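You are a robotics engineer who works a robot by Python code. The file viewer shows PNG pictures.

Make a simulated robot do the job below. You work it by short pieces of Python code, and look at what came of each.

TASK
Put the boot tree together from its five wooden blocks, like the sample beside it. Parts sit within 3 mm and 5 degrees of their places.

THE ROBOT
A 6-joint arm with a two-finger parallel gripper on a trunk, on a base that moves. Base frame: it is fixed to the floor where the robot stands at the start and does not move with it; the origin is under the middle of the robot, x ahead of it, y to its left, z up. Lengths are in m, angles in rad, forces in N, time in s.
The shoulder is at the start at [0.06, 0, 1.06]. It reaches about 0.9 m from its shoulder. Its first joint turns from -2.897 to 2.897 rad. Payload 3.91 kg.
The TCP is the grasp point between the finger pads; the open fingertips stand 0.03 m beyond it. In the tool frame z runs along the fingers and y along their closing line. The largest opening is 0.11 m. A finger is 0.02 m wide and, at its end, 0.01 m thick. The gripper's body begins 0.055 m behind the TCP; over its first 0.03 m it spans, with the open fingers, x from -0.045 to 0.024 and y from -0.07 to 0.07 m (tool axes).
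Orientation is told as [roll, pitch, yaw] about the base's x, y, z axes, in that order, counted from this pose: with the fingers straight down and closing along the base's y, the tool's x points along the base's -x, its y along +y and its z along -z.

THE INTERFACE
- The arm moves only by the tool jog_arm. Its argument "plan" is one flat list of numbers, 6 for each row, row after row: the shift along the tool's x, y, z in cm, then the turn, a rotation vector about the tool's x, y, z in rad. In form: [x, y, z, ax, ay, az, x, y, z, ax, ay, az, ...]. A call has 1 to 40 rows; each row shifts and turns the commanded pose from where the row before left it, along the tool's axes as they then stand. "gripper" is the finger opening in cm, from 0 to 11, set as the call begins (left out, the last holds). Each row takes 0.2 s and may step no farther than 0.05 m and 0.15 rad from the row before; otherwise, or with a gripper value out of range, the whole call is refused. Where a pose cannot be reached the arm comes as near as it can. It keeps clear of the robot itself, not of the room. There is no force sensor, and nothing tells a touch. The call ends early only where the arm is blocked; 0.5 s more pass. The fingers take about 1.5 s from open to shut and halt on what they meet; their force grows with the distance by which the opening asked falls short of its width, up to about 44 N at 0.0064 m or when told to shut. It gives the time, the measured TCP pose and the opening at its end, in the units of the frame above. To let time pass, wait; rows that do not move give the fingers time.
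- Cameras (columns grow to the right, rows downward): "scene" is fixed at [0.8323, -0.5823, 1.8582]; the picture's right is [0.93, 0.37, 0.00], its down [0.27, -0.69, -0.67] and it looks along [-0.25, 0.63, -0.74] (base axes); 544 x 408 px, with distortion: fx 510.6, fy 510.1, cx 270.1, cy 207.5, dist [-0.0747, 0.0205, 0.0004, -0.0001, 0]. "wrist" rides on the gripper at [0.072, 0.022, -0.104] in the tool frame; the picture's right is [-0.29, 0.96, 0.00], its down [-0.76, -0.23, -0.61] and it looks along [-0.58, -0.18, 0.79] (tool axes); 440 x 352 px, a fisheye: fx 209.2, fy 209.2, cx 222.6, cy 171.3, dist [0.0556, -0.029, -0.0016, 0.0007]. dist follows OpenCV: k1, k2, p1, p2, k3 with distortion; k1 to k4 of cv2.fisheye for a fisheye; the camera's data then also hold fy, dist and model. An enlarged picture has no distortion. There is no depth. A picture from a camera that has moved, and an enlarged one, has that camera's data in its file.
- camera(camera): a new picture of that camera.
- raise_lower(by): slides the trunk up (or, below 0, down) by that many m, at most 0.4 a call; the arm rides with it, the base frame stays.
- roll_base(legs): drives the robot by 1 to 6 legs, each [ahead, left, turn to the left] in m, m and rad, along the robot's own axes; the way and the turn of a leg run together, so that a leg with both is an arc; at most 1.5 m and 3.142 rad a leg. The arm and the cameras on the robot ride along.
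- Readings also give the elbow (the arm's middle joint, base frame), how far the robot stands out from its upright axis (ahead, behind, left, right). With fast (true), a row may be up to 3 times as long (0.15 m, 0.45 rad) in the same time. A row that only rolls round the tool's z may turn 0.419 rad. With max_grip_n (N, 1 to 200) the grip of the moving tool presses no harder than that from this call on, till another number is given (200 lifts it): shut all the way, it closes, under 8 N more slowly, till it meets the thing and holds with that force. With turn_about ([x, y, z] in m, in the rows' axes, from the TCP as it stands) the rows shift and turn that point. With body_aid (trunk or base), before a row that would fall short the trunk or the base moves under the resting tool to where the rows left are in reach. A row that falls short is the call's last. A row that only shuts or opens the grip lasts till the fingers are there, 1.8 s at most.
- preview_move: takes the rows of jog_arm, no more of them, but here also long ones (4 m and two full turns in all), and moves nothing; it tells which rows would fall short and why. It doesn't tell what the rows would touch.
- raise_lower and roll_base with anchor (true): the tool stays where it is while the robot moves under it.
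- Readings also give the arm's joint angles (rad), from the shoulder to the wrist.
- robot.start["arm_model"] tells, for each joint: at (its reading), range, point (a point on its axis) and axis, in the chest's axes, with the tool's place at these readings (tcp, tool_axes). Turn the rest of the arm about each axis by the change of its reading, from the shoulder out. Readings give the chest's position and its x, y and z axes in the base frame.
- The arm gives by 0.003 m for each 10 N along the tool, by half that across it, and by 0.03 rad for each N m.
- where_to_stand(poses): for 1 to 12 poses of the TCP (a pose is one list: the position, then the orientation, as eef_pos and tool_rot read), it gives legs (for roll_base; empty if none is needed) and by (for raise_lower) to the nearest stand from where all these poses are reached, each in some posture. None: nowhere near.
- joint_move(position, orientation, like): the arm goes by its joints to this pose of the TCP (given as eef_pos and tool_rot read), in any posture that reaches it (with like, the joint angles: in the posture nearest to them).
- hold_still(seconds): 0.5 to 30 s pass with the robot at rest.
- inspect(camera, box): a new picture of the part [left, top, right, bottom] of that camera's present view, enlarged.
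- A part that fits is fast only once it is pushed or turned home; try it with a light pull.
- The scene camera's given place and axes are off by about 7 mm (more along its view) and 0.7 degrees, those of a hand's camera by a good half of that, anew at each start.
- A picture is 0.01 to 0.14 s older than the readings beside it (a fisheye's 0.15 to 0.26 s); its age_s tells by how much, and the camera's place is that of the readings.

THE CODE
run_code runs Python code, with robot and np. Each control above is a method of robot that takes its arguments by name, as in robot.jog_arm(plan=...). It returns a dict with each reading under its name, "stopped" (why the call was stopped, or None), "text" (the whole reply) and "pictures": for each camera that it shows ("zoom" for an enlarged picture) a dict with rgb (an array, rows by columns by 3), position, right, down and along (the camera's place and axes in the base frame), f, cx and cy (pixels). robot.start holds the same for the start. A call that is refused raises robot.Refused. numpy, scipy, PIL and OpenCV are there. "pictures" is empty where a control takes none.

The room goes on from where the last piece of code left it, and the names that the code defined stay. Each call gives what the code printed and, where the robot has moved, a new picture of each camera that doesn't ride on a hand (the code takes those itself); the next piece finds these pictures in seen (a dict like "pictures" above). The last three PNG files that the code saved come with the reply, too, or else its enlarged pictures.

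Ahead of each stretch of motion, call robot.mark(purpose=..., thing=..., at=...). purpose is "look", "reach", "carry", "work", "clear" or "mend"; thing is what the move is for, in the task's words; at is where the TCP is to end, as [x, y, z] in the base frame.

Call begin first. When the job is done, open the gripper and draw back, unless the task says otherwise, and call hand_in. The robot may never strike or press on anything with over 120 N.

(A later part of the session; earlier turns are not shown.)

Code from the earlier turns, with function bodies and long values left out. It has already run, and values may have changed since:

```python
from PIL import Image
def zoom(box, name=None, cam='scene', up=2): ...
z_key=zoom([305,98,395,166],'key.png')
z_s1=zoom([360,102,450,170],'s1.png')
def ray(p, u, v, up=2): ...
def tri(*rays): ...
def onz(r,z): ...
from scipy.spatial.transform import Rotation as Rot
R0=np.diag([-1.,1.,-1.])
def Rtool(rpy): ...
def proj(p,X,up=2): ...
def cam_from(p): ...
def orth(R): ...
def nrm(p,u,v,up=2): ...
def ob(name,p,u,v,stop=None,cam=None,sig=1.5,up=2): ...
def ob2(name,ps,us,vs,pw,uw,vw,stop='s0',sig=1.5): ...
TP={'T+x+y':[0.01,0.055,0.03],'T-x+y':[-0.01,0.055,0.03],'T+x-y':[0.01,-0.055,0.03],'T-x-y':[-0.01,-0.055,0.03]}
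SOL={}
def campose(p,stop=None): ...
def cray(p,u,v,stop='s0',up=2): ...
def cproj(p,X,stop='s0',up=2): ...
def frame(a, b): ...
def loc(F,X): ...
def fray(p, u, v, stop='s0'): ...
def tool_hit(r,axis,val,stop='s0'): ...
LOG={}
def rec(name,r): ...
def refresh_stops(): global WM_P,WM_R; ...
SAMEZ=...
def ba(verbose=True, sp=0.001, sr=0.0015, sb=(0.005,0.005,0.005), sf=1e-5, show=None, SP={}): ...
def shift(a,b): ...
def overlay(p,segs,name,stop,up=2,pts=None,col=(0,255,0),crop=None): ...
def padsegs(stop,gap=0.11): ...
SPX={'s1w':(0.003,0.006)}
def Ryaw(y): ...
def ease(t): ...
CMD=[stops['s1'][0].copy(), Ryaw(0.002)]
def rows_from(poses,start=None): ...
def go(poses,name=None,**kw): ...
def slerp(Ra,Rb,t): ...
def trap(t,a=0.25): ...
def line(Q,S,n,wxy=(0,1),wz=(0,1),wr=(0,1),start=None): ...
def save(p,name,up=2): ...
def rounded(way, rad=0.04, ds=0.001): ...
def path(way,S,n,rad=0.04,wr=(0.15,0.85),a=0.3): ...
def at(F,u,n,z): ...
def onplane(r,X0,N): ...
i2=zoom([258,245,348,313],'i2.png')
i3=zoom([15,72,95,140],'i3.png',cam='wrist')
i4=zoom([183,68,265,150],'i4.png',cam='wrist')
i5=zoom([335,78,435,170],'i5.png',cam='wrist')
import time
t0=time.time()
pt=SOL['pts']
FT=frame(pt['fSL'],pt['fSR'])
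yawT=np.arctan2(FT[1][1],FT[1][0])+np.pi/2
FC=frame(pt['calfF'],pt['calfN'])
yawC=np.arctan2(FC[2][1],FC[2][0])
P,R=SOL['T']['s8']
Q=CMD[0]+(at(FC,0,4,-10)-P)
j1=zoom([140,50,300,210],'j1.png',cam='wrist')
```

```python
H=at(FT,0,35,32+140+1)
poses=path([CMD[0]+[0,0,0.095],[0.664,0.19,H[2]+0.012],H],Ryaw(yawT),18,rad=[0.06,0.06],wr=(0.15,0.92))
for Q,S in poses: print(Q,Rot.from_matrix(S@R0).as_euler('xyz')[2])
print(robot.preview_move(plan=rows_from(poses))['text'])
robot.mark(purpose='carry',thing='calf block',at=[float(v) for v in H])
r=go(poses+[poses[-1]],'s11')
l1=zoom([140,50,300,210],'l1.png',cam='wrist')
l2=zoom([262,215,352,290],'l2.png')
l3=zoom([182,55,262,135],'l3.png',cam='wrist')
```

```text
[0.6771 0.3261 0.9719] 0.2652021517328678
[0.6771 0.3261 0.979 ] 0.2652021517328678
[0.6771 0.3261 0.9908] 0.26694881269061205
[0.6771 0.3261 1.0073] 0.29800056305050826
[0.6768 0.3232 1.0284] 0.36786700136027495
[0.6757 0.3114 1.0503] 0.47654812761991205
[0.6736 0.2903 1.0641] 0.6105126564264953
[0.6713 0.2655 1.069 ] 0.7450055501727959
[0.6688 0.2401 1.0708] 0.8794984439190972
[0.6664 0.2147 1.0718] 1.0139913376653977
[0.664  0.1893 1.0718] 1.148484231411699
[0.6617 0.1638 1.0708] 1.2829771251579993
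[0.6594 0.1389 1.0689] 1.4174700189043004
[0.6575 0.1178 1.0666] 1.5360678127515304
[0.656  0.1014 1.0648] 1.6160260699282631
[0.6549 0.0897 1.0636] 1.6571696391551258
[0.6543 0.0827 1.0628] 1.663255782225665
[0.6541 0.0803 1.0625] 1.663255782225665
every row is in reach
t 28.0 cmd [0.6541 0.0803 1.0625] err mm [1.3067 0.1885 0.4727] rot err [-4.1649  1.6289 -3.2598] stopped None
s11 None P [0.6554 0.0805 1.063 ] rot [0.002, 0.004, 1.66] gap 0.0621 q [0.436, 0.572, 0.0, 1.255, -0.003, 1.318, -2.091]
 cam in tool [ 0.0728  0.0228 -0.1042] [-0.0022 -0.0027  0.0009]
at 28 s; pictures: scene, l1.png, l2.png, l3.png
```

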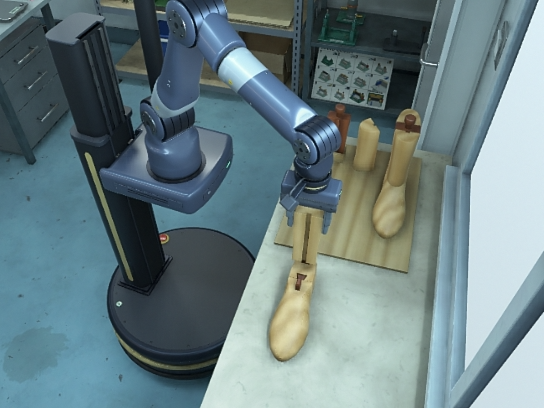

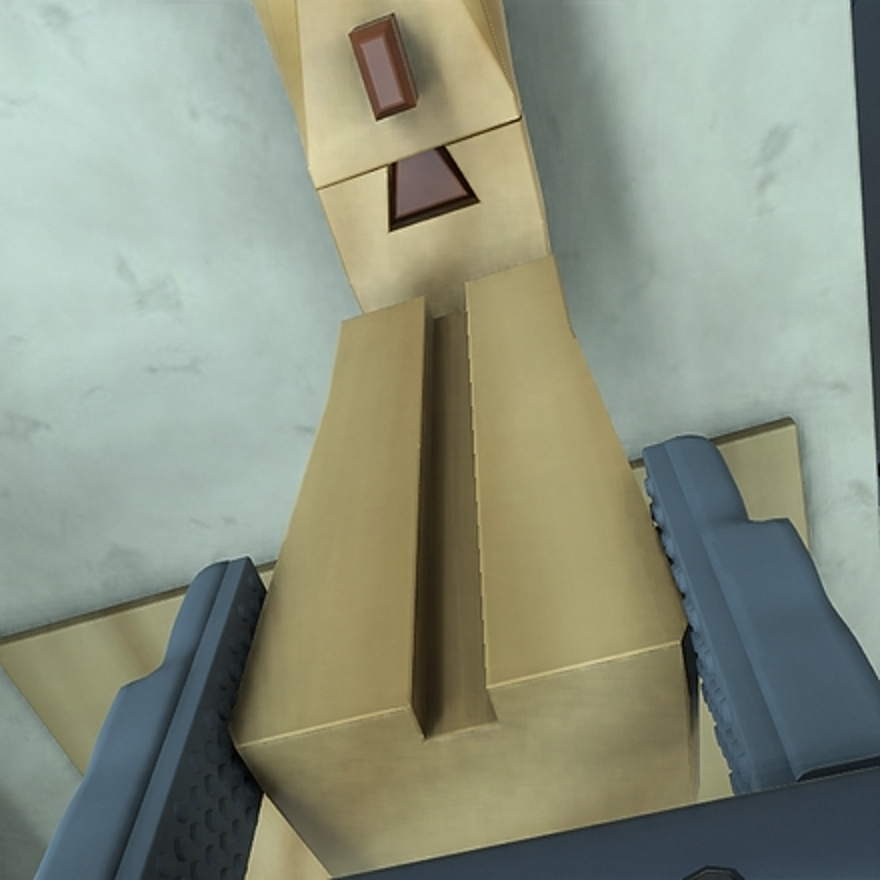

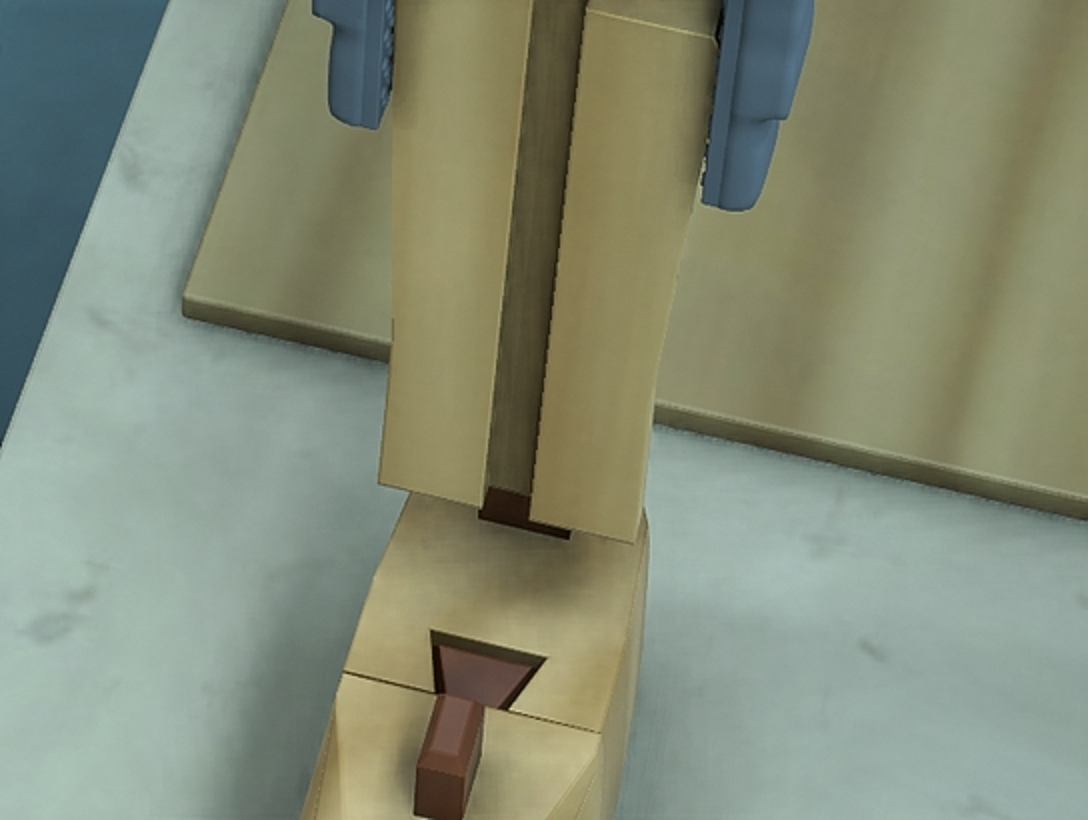

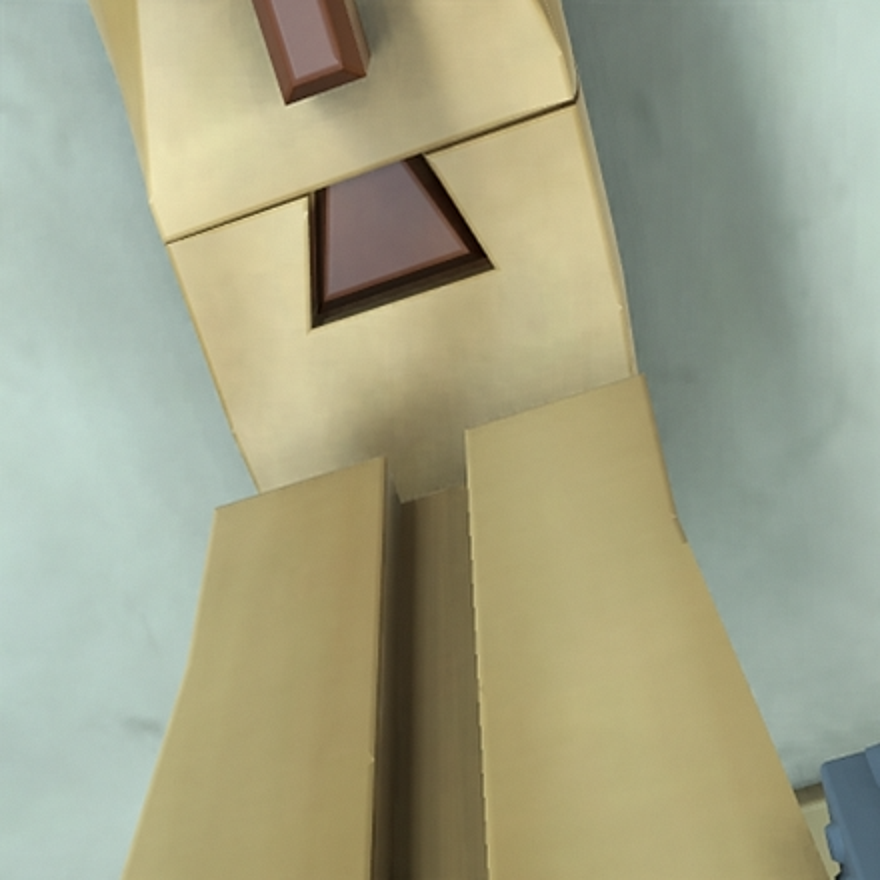

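```python
for n,u,v in [('fSR',166,243),('fSL',579,98),('fGBR',310,329),('fGBL',496,268),('c11R',216,508),('c11L',642,373),('c11GR',385,456),('c11GL',465,430)]: ob(n,l3,u,v,'s11',sig=1.5)
for n,u,v in [('fSL',343,672),('fSR',600,733),('fGBL',430,630),('fGBR',547,657),('c11L',379,484),('c11R',634,544),('c11GL',482,508),('c11GR',530,519),('c11TR',713,38)]: ob(n,l2,u,v,sig=1.2)
ob('c11TR',l1,237,747,'s11',sig=2); ob('boardNL',l1,796,427,'s11',sig=2)
ba(SP=SPX,show=['fSL','fSR'])
pt=SOL['pts']; FT=frame(pt['fSL'],pt['fSR']); yawT=np.arctan2(FT[1][1],FT[1][0])+np.pi/2; print(FT,yawT)
for n in pt:
    if n[:3] in('c11','fGB'): print(n,loc(FT,pt[n]))
P,R=SOL['T']['s11']; print('tcp',loc(FT,P),Rot.from_matrix(R@R0).as_euler('xyz'), P,CMD[0])
# in-hand geometry from s9, corrected by the image shift at closing
P9,R9=SOL['T']['s9']
def inhand(name,p,u,v,stop,ref='s9'):
    Pr,Rr=SOL['T'][ref]; xt=Rr.T@(pt[name]-Pr)
    return tool_hit(cray(p,u,v,stop),2,xt[2],stop)/1000, xt
for name,p,u,v in (('calfNb',l3,216,508),('calfFb',l3,642,373),('calfN',l1,237,747),('calfF',l1,683,641)):
    x,xt=inhand(name,p,u,v,'s11'); print(name,x*1000,xt*1000,loc(FT,P+R@x))
for n,(u,v) in dict(fHFL=(478,518),fHFR=(569,540)).items(): print(n,loc(FT,onz(cray(l2,u,v),FT[0][2])))
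```

```text
cost 58.537974211777396 scene [ 0.0023 -0.0066 -0.0106 -0.0007 -0.0002  0.0007] 
wrist [ 0.0053  0.0019 -0.0035  0.0039  0.0011  0.0001] sd [0.0004 0.0003 0.0011 0.0011 0.0014 0.0017] 
g [-0.0002  0.0009  0.0001] base [ 0.0004 -0.0013  0.0011] f [ 0. -0.] [0. 0.]
s0 [ 0.0166 -0.0522  0.2082 -0.0204 -0.2844  0.1478]
s1 [ 0.2472 -0.0964 -0.2188 -0.0337 -0.0507  0.0004]
s1w [-2.1044 -7.1323  0.5305 -0.7338 -0.7735 -0.0596]
s2 [ 0.1185 -0.0833 -0.7701 -0.9072  0.671  -0.3451]
s3 [-0.5009  0.6215  0.7959 -0.6284 -0.2852 -0.0356]
s4 [ 0. -0. -0. -0.  0. -0.]
s5 [ 0.3295 -0.4378  0.4944  0.1836 -0.1694 -0.1741]
s6 [-0. -0. -0.  0. -0.  0.]
s7 [-0.  0.  0.  0.  0. -0.]
s8 [ 0.0505 -0.0382 -0.1545 -0.4574 -1.0989 -0.3229]
s9 [ 0.3059 -0.0043  0.5151 -0.1138  0.4073  0.0543]
s10 [ 0.  0. -0. -0.  0. -0.]
s11 [-0.4223  0.8471 -0.7147  0.3248  0.301   0.4909]
fSL [0.63   0.0423 0.8894] [0.5528 0.6609 1.1925]
fSR [0.6848 0.0476 0.8894] [0.5646 0.6593 1.1921]
  big ('boardNL', 'wrist', 's0') [1.3675 1.7375]
  big ('h2GBL', 'scene', None) [-2.2253  0.043 ]
  big ('U+x+y', 'scene', 's3') [-0.4654 -2.0799]
(array([0.6574, 0.045 , 0.8894]), array([0.9954, 0.0956, 0.    ]), array([-0.0956,  0.9954,  0.    ])) 1.6665569489349084
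c11GL [-5.1073 24.8981 33.1008]
c11GR [ 5.0255 24.9321 33.0769]
c11L [-26.9641  24.8536  33.2531]
c11R [26.8753 24.7067 32.9755]
c11TR [ 30.0661  33.0813 182.1684]
fGBL [-12.4343  15.4187   0.0185]
fGBR [12.8903 15.3177  0.0429]
tcp [  0.591   36.129  173.0283] [0.0033 0.0024 1.6601] [0.6545 0.081  1.0624] [0.6541 0.0803 1.0625]
calfNb [ 10.7521 -26.9236 140.6562] [ 11.0771 -26.645  140.6562] [26.9843 24.8664 32.3116]
calfFb [ 10.9435  27.0298 140.5313] [ 10.8365  27.7107 140.5313] [-26.9685  25.0244  32.6126]
calfN [  2.9419 -29.4067  -9.3622] [  3.6079 -29.1885  -9.3622] [ 30.0086  33.0193 182.3018]
calfF [ 3.2228 29.8038 -9.5543] [ 3.8101 29.6494 -9.5543] [-29.2016  33.122  182.6873]
fHFL [-9.6322 46.1798  0.    ]
fHFR [10.2769 45.9262  0.    ]
at 28 s; pictures: none, as the robot has not moved
```

```python
Q=CMD[0]-FT[2]*0.0018-FT[1]*0.0003+np.array([0,0,-0.021])
S=Rot.from_rotvec(FT[1]*0.0067-FT[2]*0.002).as_matrix()@CMD[1]
robot.mark(purpose='carry',thing='calf block',at=[float(v) for v in Q+[0,0,-0.013]])
r=go(line(Q,S,5,wxy=(0,0.4),wr=(0,0.4)),'s12')
m1=zoom([140,50,300,210],'m1.png',cam='wrist')
m2=zoom([262,215,352,290],'m2.png')
m3=zoom([182,55,262,135],'m3.png',cam='wrist')
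```

```text
t 29.3 cmd [0.654  0.0785 1.0415] err mm [0.0332 1.9089 0.3727] rot err [ 1.1097  2.0865 -4.2479] stopped None
s12 None P [0.654  0.0804 1.0419] rot [0.0, -0.008, 1.659] gap 0.0621 q [0.443, 0.593, 0.0, 1.288, 0.007, 1.262, -2.101]
 cam in tool [ 0.0744  0.0227 -0.1024] [ 0.0004  0.0004 -0.0007]
at 29 s; pictures: scene, m1.png, m2.png, m3.png
```

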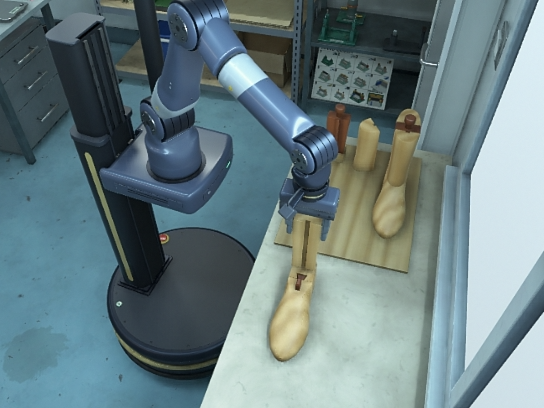

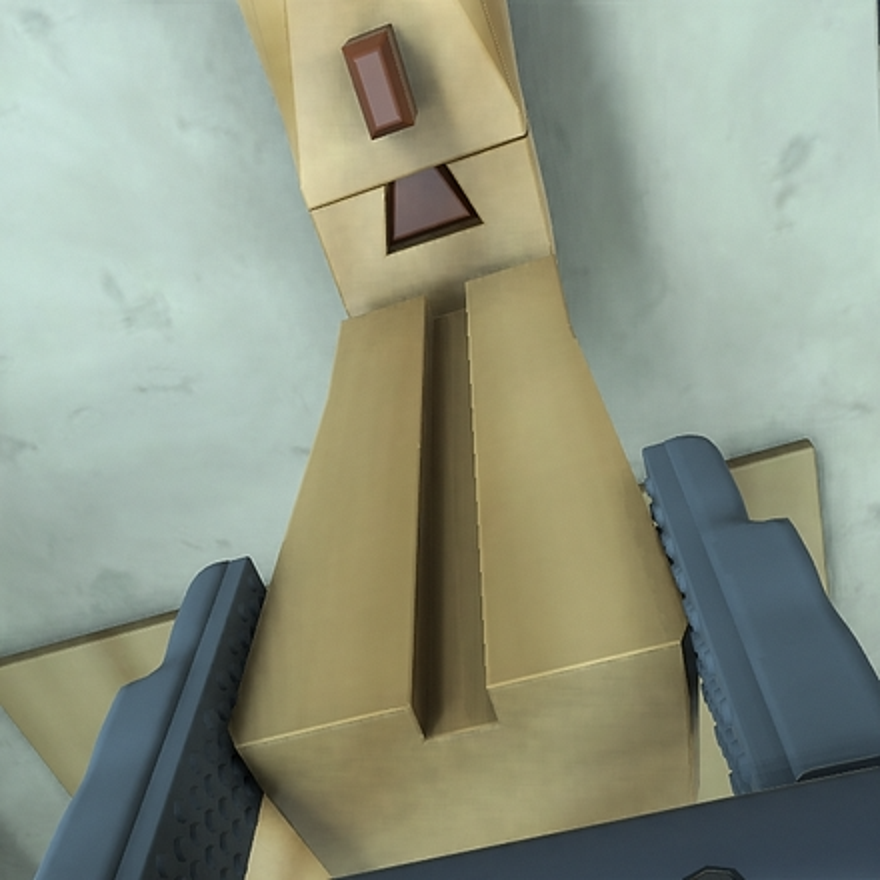

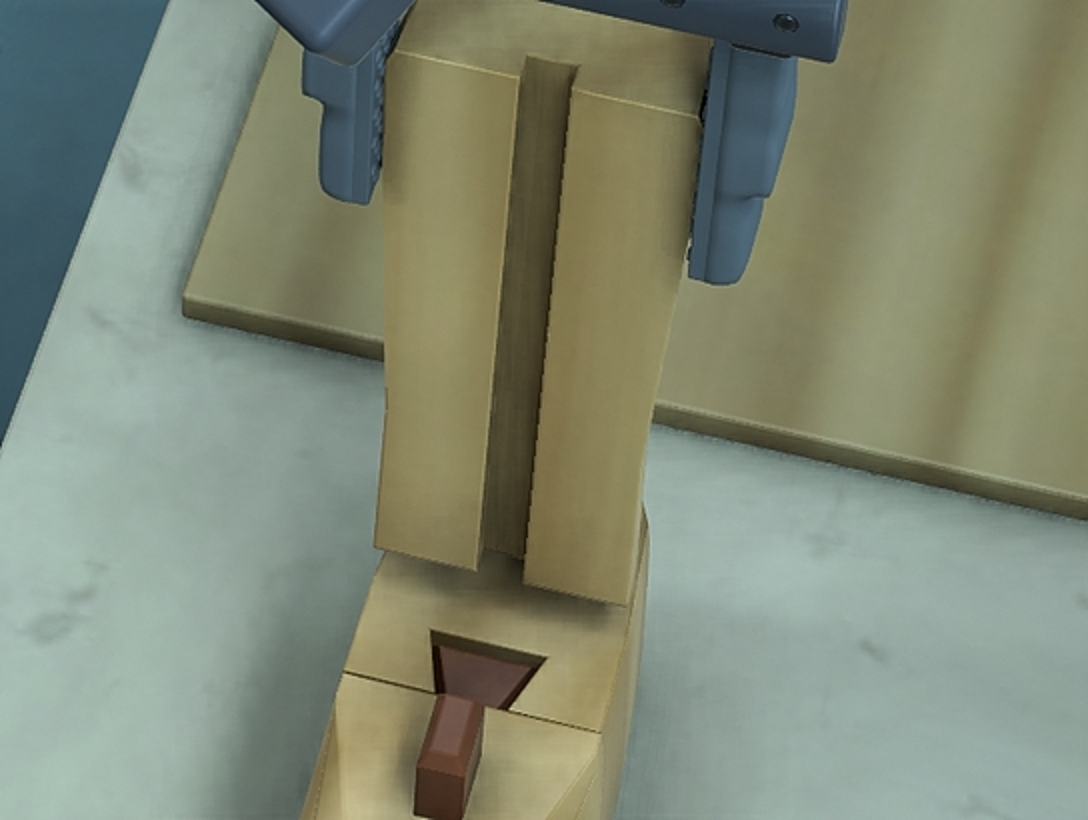

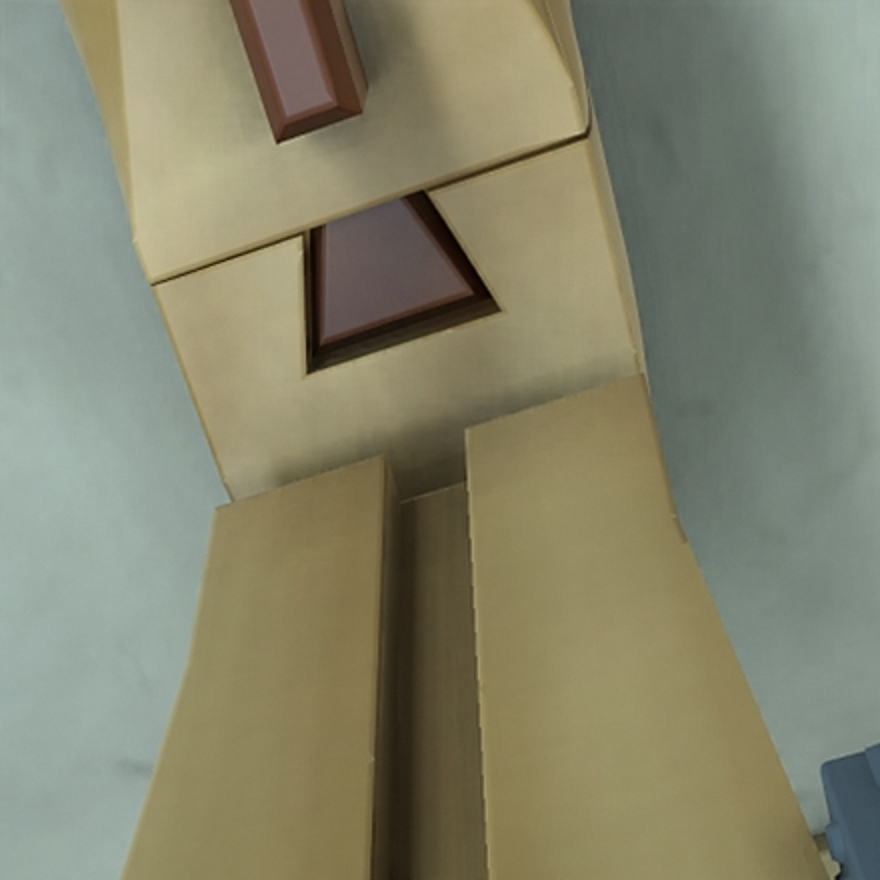

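```python
for n,u,v in [('fSR',151,283),('fSL',590,133),('fGBR',305,376),('fGBL',502,311),('c12R',216,508),('c12L',642,373)]: ob(n,m3,u,v,'s12',sig=1.5)
for n,u,v in [('c12L',374,546),('c12R',625,605),('c12TR',697,116),('c12TL',396,50)]: ob(n,m2,u,v,sig=1.2)
ob('c12TR',m1,237,747,'s12',sig=2); ob('c12TL',m1,683,641,'s12',sig=2); ob('boardNL',m1,812,447,'s12',sig=2)
ba(SP=SPX,show=[])
pt=SOL['pts']; FT=frame(pt['fSL'],pt['fSR'])
for n in pt:
    if n[:3] in('c12',): print(n,loc(FT,pt[n]))
P,R=SOL['T']['s12']; print('tcp',loc(FT,P),Rot.from_matrix(R@R0).as_euler('xyz'), P,CMD[0])
Q=CMD[0]+np.array([0,0,-0.013])
r=go(line(Q,CMD[1],3),'s13')
n2=zoom([262,215,352,290],'n2.png')
n3=zoom([182,55,262,135],'n3.png',cam='wrist')
```

```text
cost 62.008623700173665 scene [ 0.0018 -0.0065 -0.0112 -0.0005 -0.0002  0.0004] 
wrist [ 0.0053  0.0018 -0.0035  0.0036  0.0012  0.0003] sd [0.0004 0.0003 0.001  0.0011 0.0013 0.0016] 
g [-0.0002  0.0009  0.0001] base [ 0.0004 -0.0011  0.001 ] f [ 0. -0.] [0. 0.]
s0 [ 0.0149 -0.0444  0.045  -0.0992 -0.2606  0.1308]
s1 [ 0.2425 -0.1514 -0.2916 -0.0463 -0.05    0.0008]
s1w [-2.1085 -7.0996  0.3785 -0.762  -0.7592 -0.2023]
s2 [ 0.0756 -0.018  -0.8292 -0.8379  0.6743 -0.2998]
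s3 [-0.544   0.6699  0.7455 -0.5979 -0.302  -0.0419]
s4 [ 0.  0. -0. -0. -0. -0.]
s5 [ 0.194  -0.3067  0.3601  0.2512 -0.2632 -0.2378]
s6 [-0. -0. -0. -0. -0.  0.]
s7 [-0. -0.  0. -0. -0.  0.]
s8 [-0.0082 -0.0278 -0.264  -0.4406 -1.1018 -0.5269]
s9 [ 0.2403  0.0182  0.4404 -0.106   0.3947  0.0544]
s10 [-0. -0.  0. -0. -0. -0.]
s11 [-0.5481  0.9998 -0.8943  0.3771  0.3606  0.2854]
s12 [ 0.4842 -0.3406  0.8594 -0.2152  0.1777  0.367 ]
  big ('boardNL', 'wrist', 's0') [1.2111 1.8858]
  big ('h2GBL', 'scene', None) [-2.2422  0.0429]
  big ('U+x+y', 'scene', 's3') [-0.521  -2.0413]
c12L [-26.9301  23.9667  12.7489]
c12R [26.775  23.7005 13.0814]
c12TL [-29.6072  31.8331 160.9566]
c12TR [ 29.1543  30.0616 162.8708]
tcp [  0.2341  33.8993 152.6648] [-0.     -0.0076  1.6597] [0.6542 0.0788 1.0419] [0.654  0.0785 1.0415]
t 30.1 cmd [0.654  0.0785 1.0285] err mm [-0.8668  0.7089  1.2727] rot err [-1.6976 -0.176  -4.2625] stopped None
s13 None P [0.6531 0.0792 1.0298] rot [-0.002, -0.005, 1.659] gap 0.0621 q [0.443, 0.606, 0.0, 1.307, 0.007, 1.227, -2.101]
 cam in tool [ 0.072   0.0223 -0.1032] [ 0.0036  0.0013 -0.0014]
at 30 s; pictures: scene, n2.png, n3.png
```

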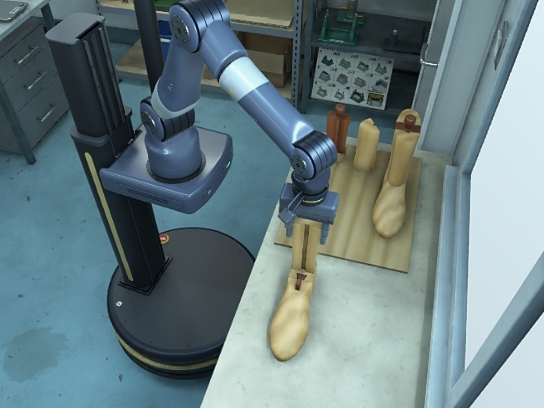

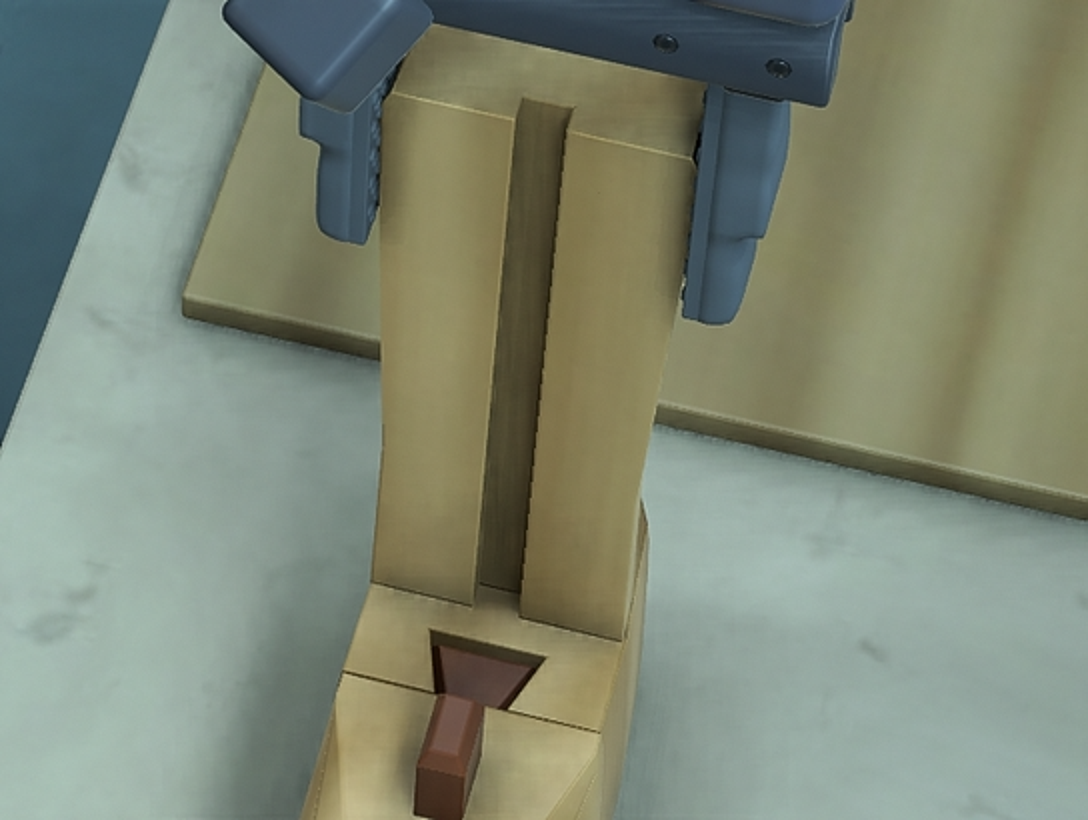

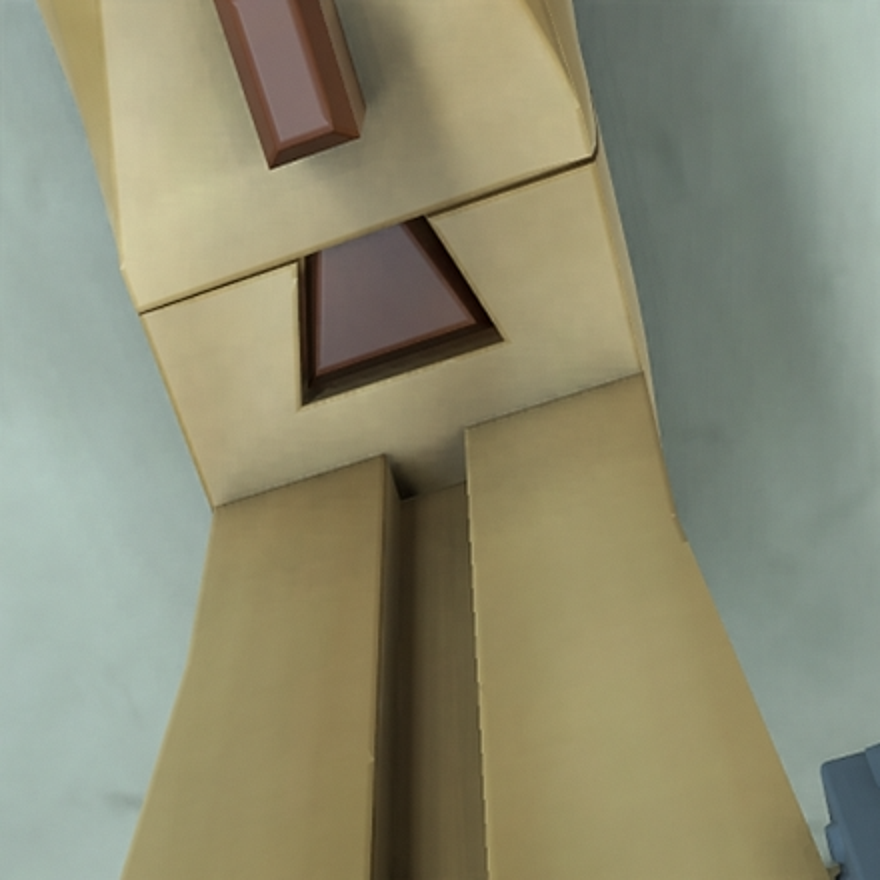

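```python
FS=frame(pt['shinN'],pt['shinF']); yawS=np.arctan2(-FS[2][1],-FS[2][0]); print(FS,yawS)
preS=at(FS,0,5,58)
poses=path([CMD[0]+[0,0,0.085],[preS[0]-0.008,preS[1]-0.04,1.115],preS],Ryaw(yawS),18,rad=[0.045,0.07],wr=(0.25,0.85))
for Q,S in poses: print(Q,Rot.from_matrix(S@R0).as_euler('xyz')[2])
print(robot.preview_move(plan=rows_from(poses))['text'])
robot.mark(purpose='clear',thing='calf block',at=[float(v) for v in CMD[0]])
r=go([(CMD[0].copy(),CMD[1].copy())],None,gripper=8.2); print(r['finger_gap'])
robot.mark(purpose='reach',thing='shin block',at=[float(v) for v in preS])
r=go(poses+poses[-1:],'s14')
Image.fromarray(LOG['s14']['w']['rgb']).resize((880,704),Image.BICUBIC).save('w.png')
o1=zoom([175,70,280,175],'o1.png',cam='wrist')
o2=zoom([262,215,352,290],'o2.png')
```

```text
(array([0.6961, 0.5393, 0.978 ]), array([-0.6117,  0.7911,  0.    ]), array([-0.7911, -0.6117,  0.    ])) 0.6581638072007943
[0.654  0.0785 1.0327] 1.6632624147099095
[0.654  0.0785 1.0451] 1.6632624147099095
[0.654  0.0785 1.0657] 1.6632624147099095
[0.6543 0.0837 1.0939] 1.6632624147099095
[0.6565 0.1136 1.113 ] 1.6575175456254594
[0.6597 0.1574 1.1138] 1.6115586651168585
[0.6629 0.202  1.114 ] 1.5196412883400856
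[0.6661 0.2465 1.1141] 1.3964727876528642
[0.6693 0.291  1.1143] 1.272385964100204
[0.6725 0.3355 1.1144] 1.148299877618113
[0.6758 0.38   1.1146] 1.0242143790686786
[0.679  0.4245 1.1147] 0.9001292909552873
[0.6825 0.4676 1.1084] 0.7797210061126625
[0.686  0.4995 1.09  ] 0.6969977796394284
[0.6888 0.5185 1.0685] 0.6602318889408982
[0.6907 0.5288 1.0507] 0.6581638072007941
[0.6918 0.5344 1.0397] 0.6581638072007941
[0.6922 0.5363 1.036 ] 0.6581638072007941
every row is in reach
t 30.9 cmd [0.654  0.0785 1.0285] err mm [0.4332 0.5089 0.2727] rot err [-1.878   1.8159 -4.2508] stopped None
0.0817
t 35.6 cmd [0.6922 0.5363 1.036 ] err mm [ 0.6395 -0.5828 -0.8423] rot err [-2.1935 -0.4342  1.8372] stopped None
s14 None P [0.6928 0.5357 1.0352] rot [-0.002, 0.001, 0.66] gap 0.0817 q [-0.475, 0.737, 0.0, 1.073, -0.003, 1.33, -0.182]
 cam in tool [ 0.0732  0.0218 -0.1044] [ 0.0025  0.0008 -0.0013]
at 36 s; pictures: scene, w.png, o1.png, o2.png
```

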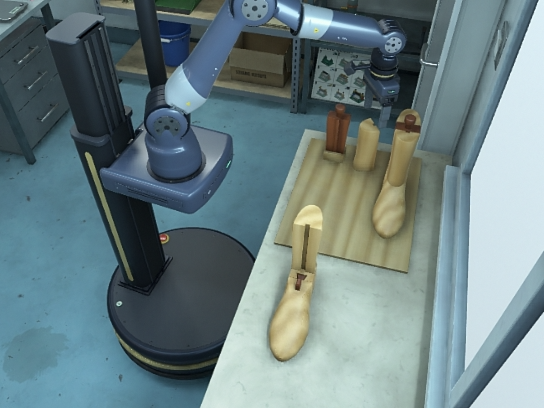

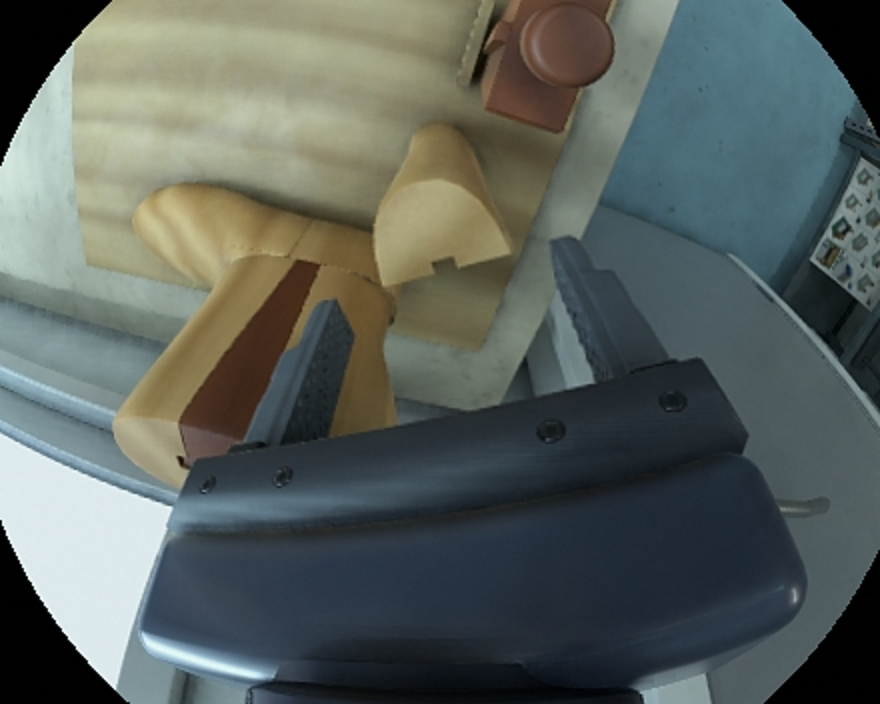

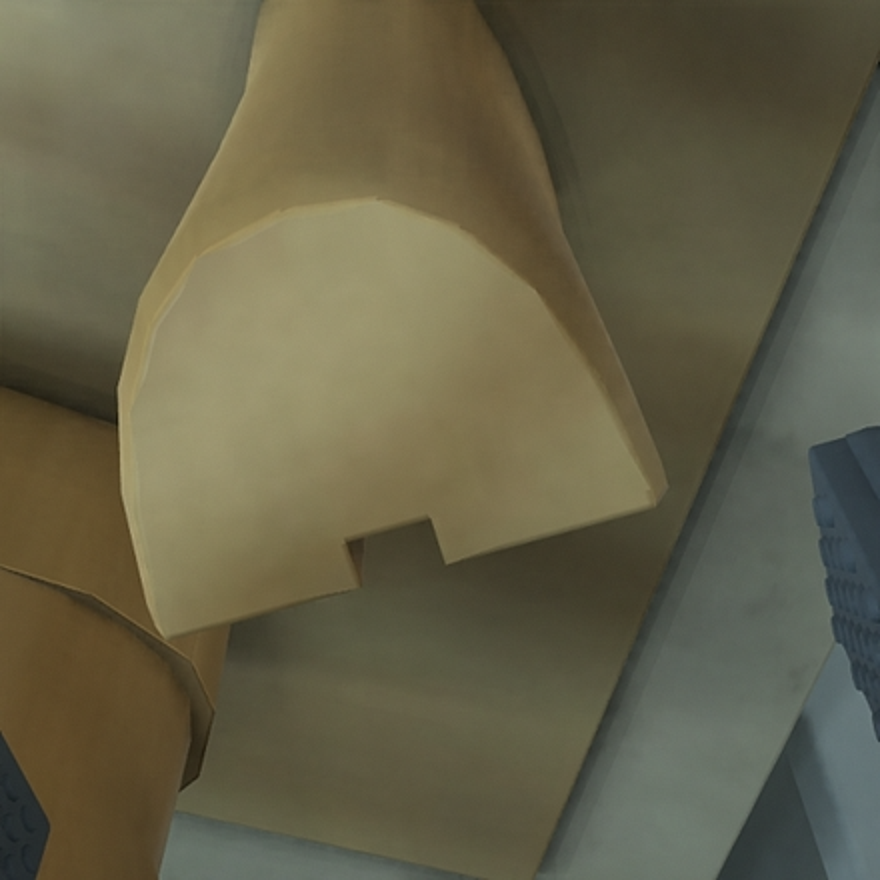

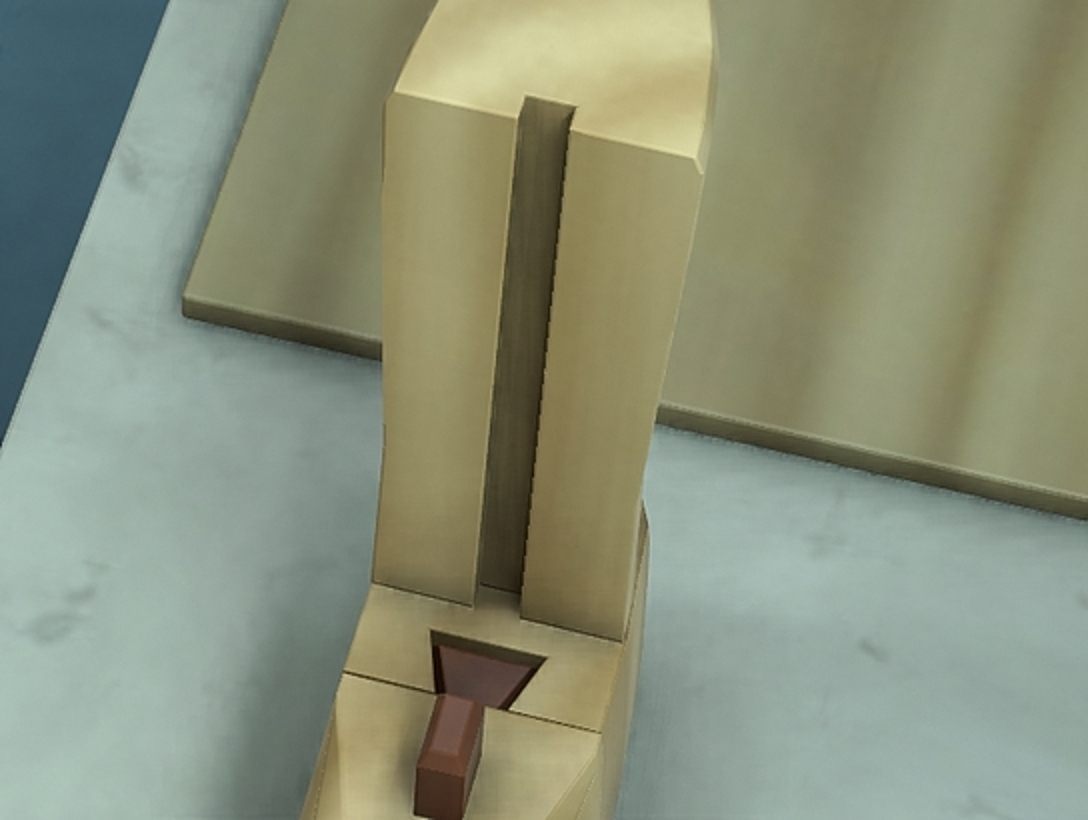

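```python
o3=zoom([110,100,200,160],'o3.png',cam='wrist')
o4=zoom([225,0,315,75],'o4.png',cam='wrist')
o5=zoom([340,78,440,153],'o5.png')
o6=zoom([180,55,260,135],None,cam='wrist')
```

```text
at 36 s; pictures: o3.png, o4.png, o5.png
```

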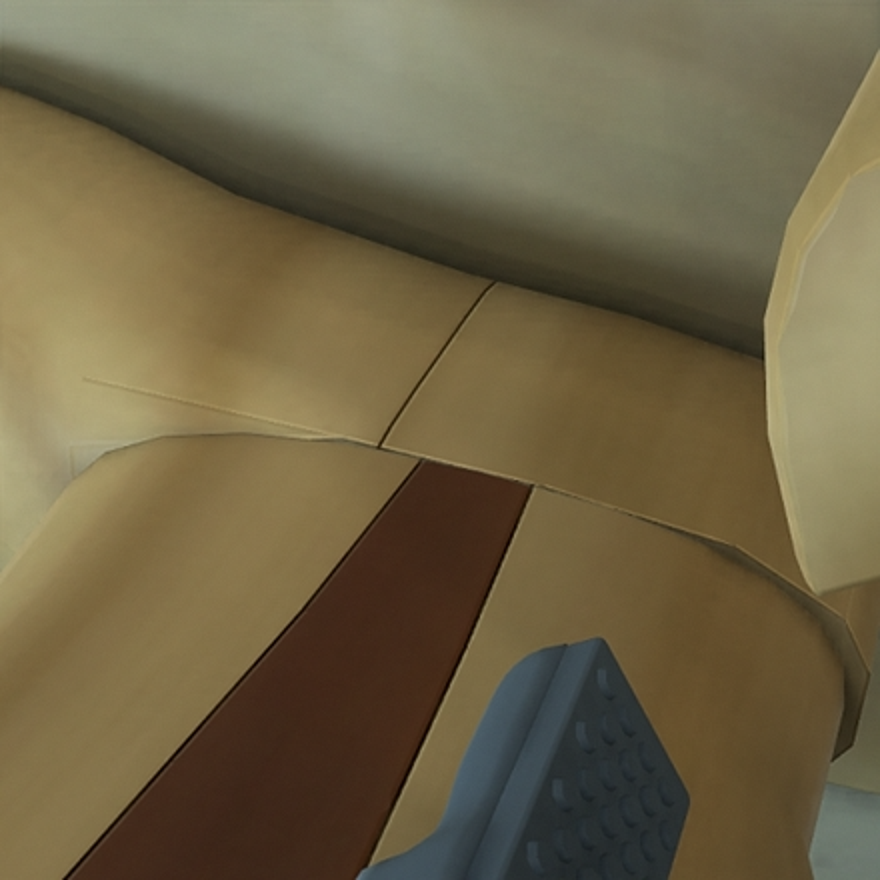

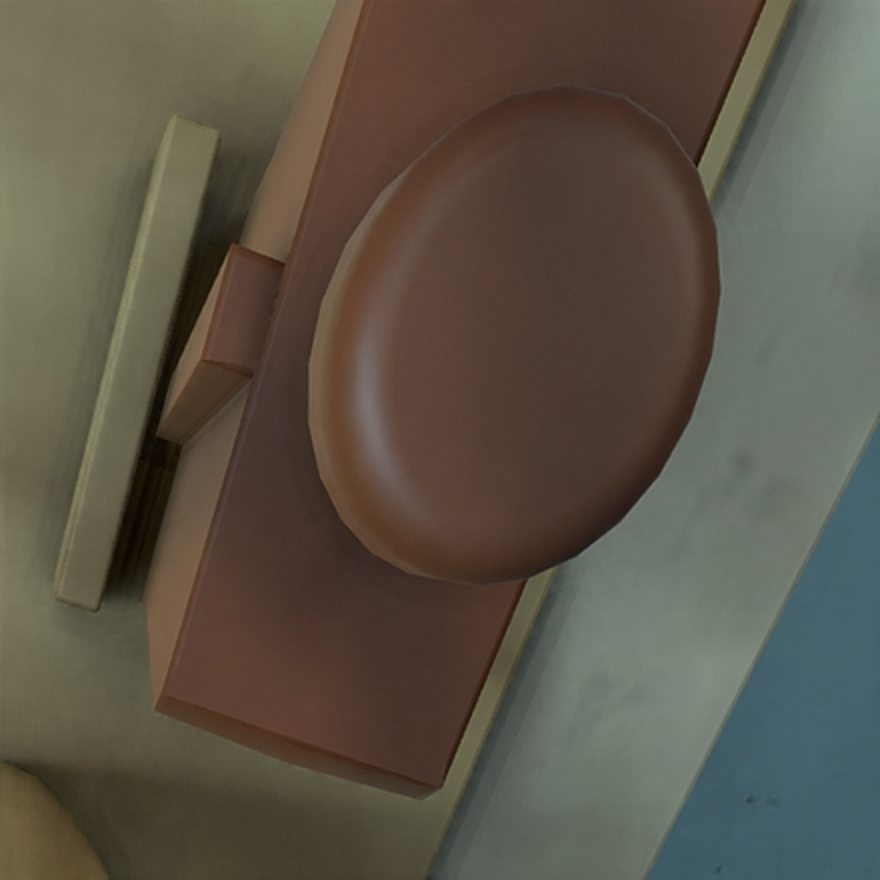

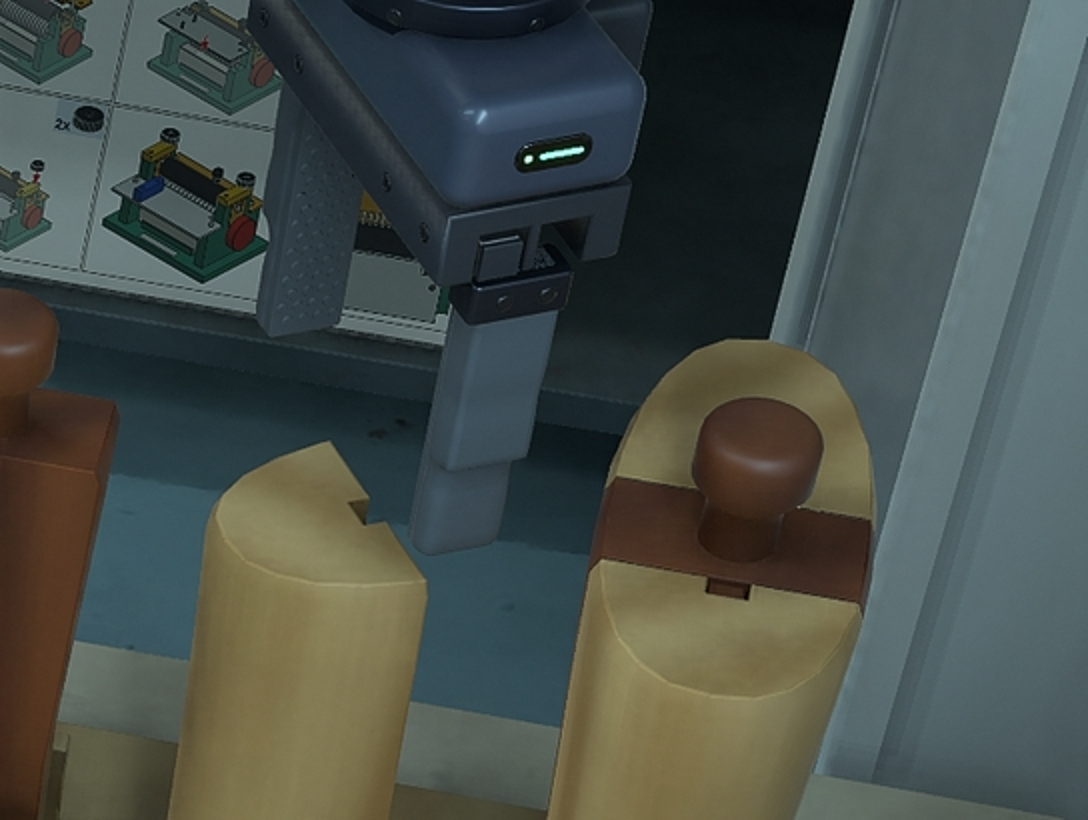

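```python
for n,u,v in [('shinN',166,638),('shinF',656,505),('shinG1',447,564),('shinG2',430,517),('shinG4',360,587)]: ob(n,o1,u,v,'s14',sig=2)
ob('keyFR',o4,165,697,'s14',sig=2.5); ob('keyBR',o4,441,786,'s14',sig=2.5); ob('keyBR',z_key,549,198,sig=2); ob('keyBR',o5,115,401,sig=2)
TP['V+x+y']=[0.01,0.0409,0.03]; ob('V+x+y',o1,809,447,'s14',sig=2); ob('V+x+y',o5,271,337,'s14',sig=2)
SAMEZ[1]+=['keyBR']
ba(SP=SPX,show=['shinN','shinF','keyFR','keyBR','sCalfL'])
pt=SOL['pts']; FT=frame(pt['fSL'],pt['fSR']); yawT=np.arctan2(FT[1][1],FT[1][0])+np.pi/2
FS=frame(pt['shinN'],pt['shinF']); yawS=np.arctan2(-FS[2][1],-FS[2][0])
P,R=SOL['T']['s14']; print('tcp',loc(FS,P),Rot.from_matrix(R@R0).as_euler('xyz'),yawS, P,CMD[0])
zs=pt['sShinL'][2]
FM=frame(onz(cray(z_s1,429,331),zs),onz(cray(z_s1,716,379),zs))
for n,(u,v) in dict(seam=(380,448),k1=(421,460),k2=(533,485),flatcorner=(71,447)).items(): print('sample',n,loc(FM,onz(cray(o3,u,v,'s14'),zs-0.15)))
print('calf in foot')
for n,(u,v) in dict(L=(372,583),R=(621,641)).items(): print(n,loc(FT,onz(cray(o2,u,v),FT[0][2])))
for n,(u,v) in dict(L=(395,92),R=(696,158)).items(): print(n,loc(FT,onz(cray(o2,u,v),FT[0][2]+0.15)))
Gs=at(FS,0,5,5)
for c in ([-0.0225,-0.055],[-0.045,-0.02],[-0.014,-0.059]):
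    X=Gs+Ryaw(yawS)@np.array([c[0],c[1],-0.055]); print('corner in sample frame',loc(FM,X))
for n,(u,v) in dict(a=(300,262),b=(232,243),c=(204,360),d=(252,375)).items(): print(n,onz(cray(o4,u,v,'s14'),0.9752))
```

```text
cost 65.60387838612499 scene [ 0.001  -0.0058 -0.012  -0.0005 -0.0001 -0.0003] 
wrist [ 0.0052  0.0019 -0.0035  0.0033  0.0012  0.0011] sd [0.0003 0.0003 0.001  0.0011 0.0013 0.0015] 
g [-0.0002  0.0009  0.0001] base [ 0.0005 -0.0007  0.0007] f [0. 0.] [0. 0.]
s0 [ 0.0194 -0.0264 -0.0132 -0.3718 -0.3958  0.0868]
s1 [ 0.3982 -0.2009 -0.424  -0.0655 -0.0588 -0.0188]
s1w [-1.7202 -7.3054  0.2338 -0.7206 -0.6271 -0.5138]
s2 [ 0.1652 -0.1311 -0.6783 -0.9172  0.6703 -0.3343]
s3 [-0.354   0.4476  0.9495 -0.6095 -0.2937 -0.0396]
s4 [ 0. -0. -0.  0.  0.  0.]
s5 [ 0.1103 -0.2593  0.4968  0.2586 -0.2658 -0.2507]
s6 [ 0.  0.  0.  0. -0. -0.]
s7 [ 0. -0.  0. -0. -0. -0.]
s8 [ 0.1808 -0.4304 -0.2182 -0.4843 -1.0521 -0.6605]
s9 [ 0.4029 -0.378   0.5988 -0.1109  0.4148  0.0466]
s10 [ 0. -0.  0.  0.  0.  0.]
s11 [-0.6105  1.0553 -0.8917  0.4015  0.3818  0.2804]
s12 [ 0.4188 -0.2824  0.8839 -0.1852  0.1934  0.3658]
s13 [-0. -0. -0. -0.  0.  0.]
s14 [-0.6073  1.118  -0.4199  0.14    0.1452  0.0513]
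keyBR [0.6226 0.5575 0.9784] [0.6084 0.8003 1.1159]
keyFR [0.6258 0.5272 0.9784] [0.5667 0.7355 1.1136]
sCalfL [0.7567 0.4801 1.0482] [0.6268 1.0055 1.2385]
shinF [0.6784 0.5615 0.9784] [0.611  0.7868 1.1136]
shinN [0.7142 0.5154 0.9784] [0.5908 0.7146 1.1129]
  big ('boardNL', 'wrist', 's0') [1.1859 1.8916]
  big ('T-x+y', 'wrist', 's0') [-0.    -2.148]
  big ('h2GBL', 'scene', None) [-2.2243  0.004 ]
tcp [ 1.0652  4.8373 56.5511] [-0.003   0.0014  0.6607] 0.6603425345087814 [0.6918 0.5363 1.035 ] [0.6922 0.5363 1.036 ]
sample seam [ -27.4615    1.3409 -150.    ]
sample k1 [ -27.0571    7.4201 -150.    ]
sample k2 [ -27.2641   24.2003 -150.    ]
sample flatcorner [ -15.4517  -43.9586 -150.    ]
calf in foot
L [-26.9988  23.5574  -0.    ]
R [26.5969 23.6748  0.    ]
L [-29.0442  30.6814 150.    ]
R [ 29.7771  30.5579 150.    ]
corner in sample frame [-39.4148  58.3288  -9.7627]
corner in sample frame [-38.7178  99.9312  -9.7627]
corner in sample frame [-44.5344  50.4523  -9.7627]
a [0.5918 0.525  0.9752]
b [0.5928 0.5188 0.9752]
c [0.6008 0.5199 0.9752]
d [0.6001 0.5245 0.9752]
at 36 s; pictures: none, as the robot has not moved
```

```python
Q=CMD[0]+(at(FS,0,5,4)-P)
robot.mark(purpose='reach',thing='shin block',at=[float(v) for v in Q])
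r=go(line(Q,CMD[1],5,wxy=(0,0.6)),'s15')
p1=zoom([140,50,300,210],'p1.png',cam='wrist')
p2=zoom([340,95,440,178],'p2.png')
```

```text
t 37.0 cmd [0.6927 0.5353 0.9835] err mm [ 0.4146 -0.0417 -0.0912] rot err [-2.1935 -0.4342  1.8372] stopped None
s15 None P [0.6931 0.5353 0.9834] rot [-0.002, 0.001, 0.66] gap 0.0817 q [-0.473, 0.792, 0.0, 1.141, -0.003, 1.206, -0.183]
 cam in tool [ 0.0734  0.0219 -0.1034] [0.0026 0.0007 0.    ]
at 37 s; pictures: scene, p1.png, p2.png
```

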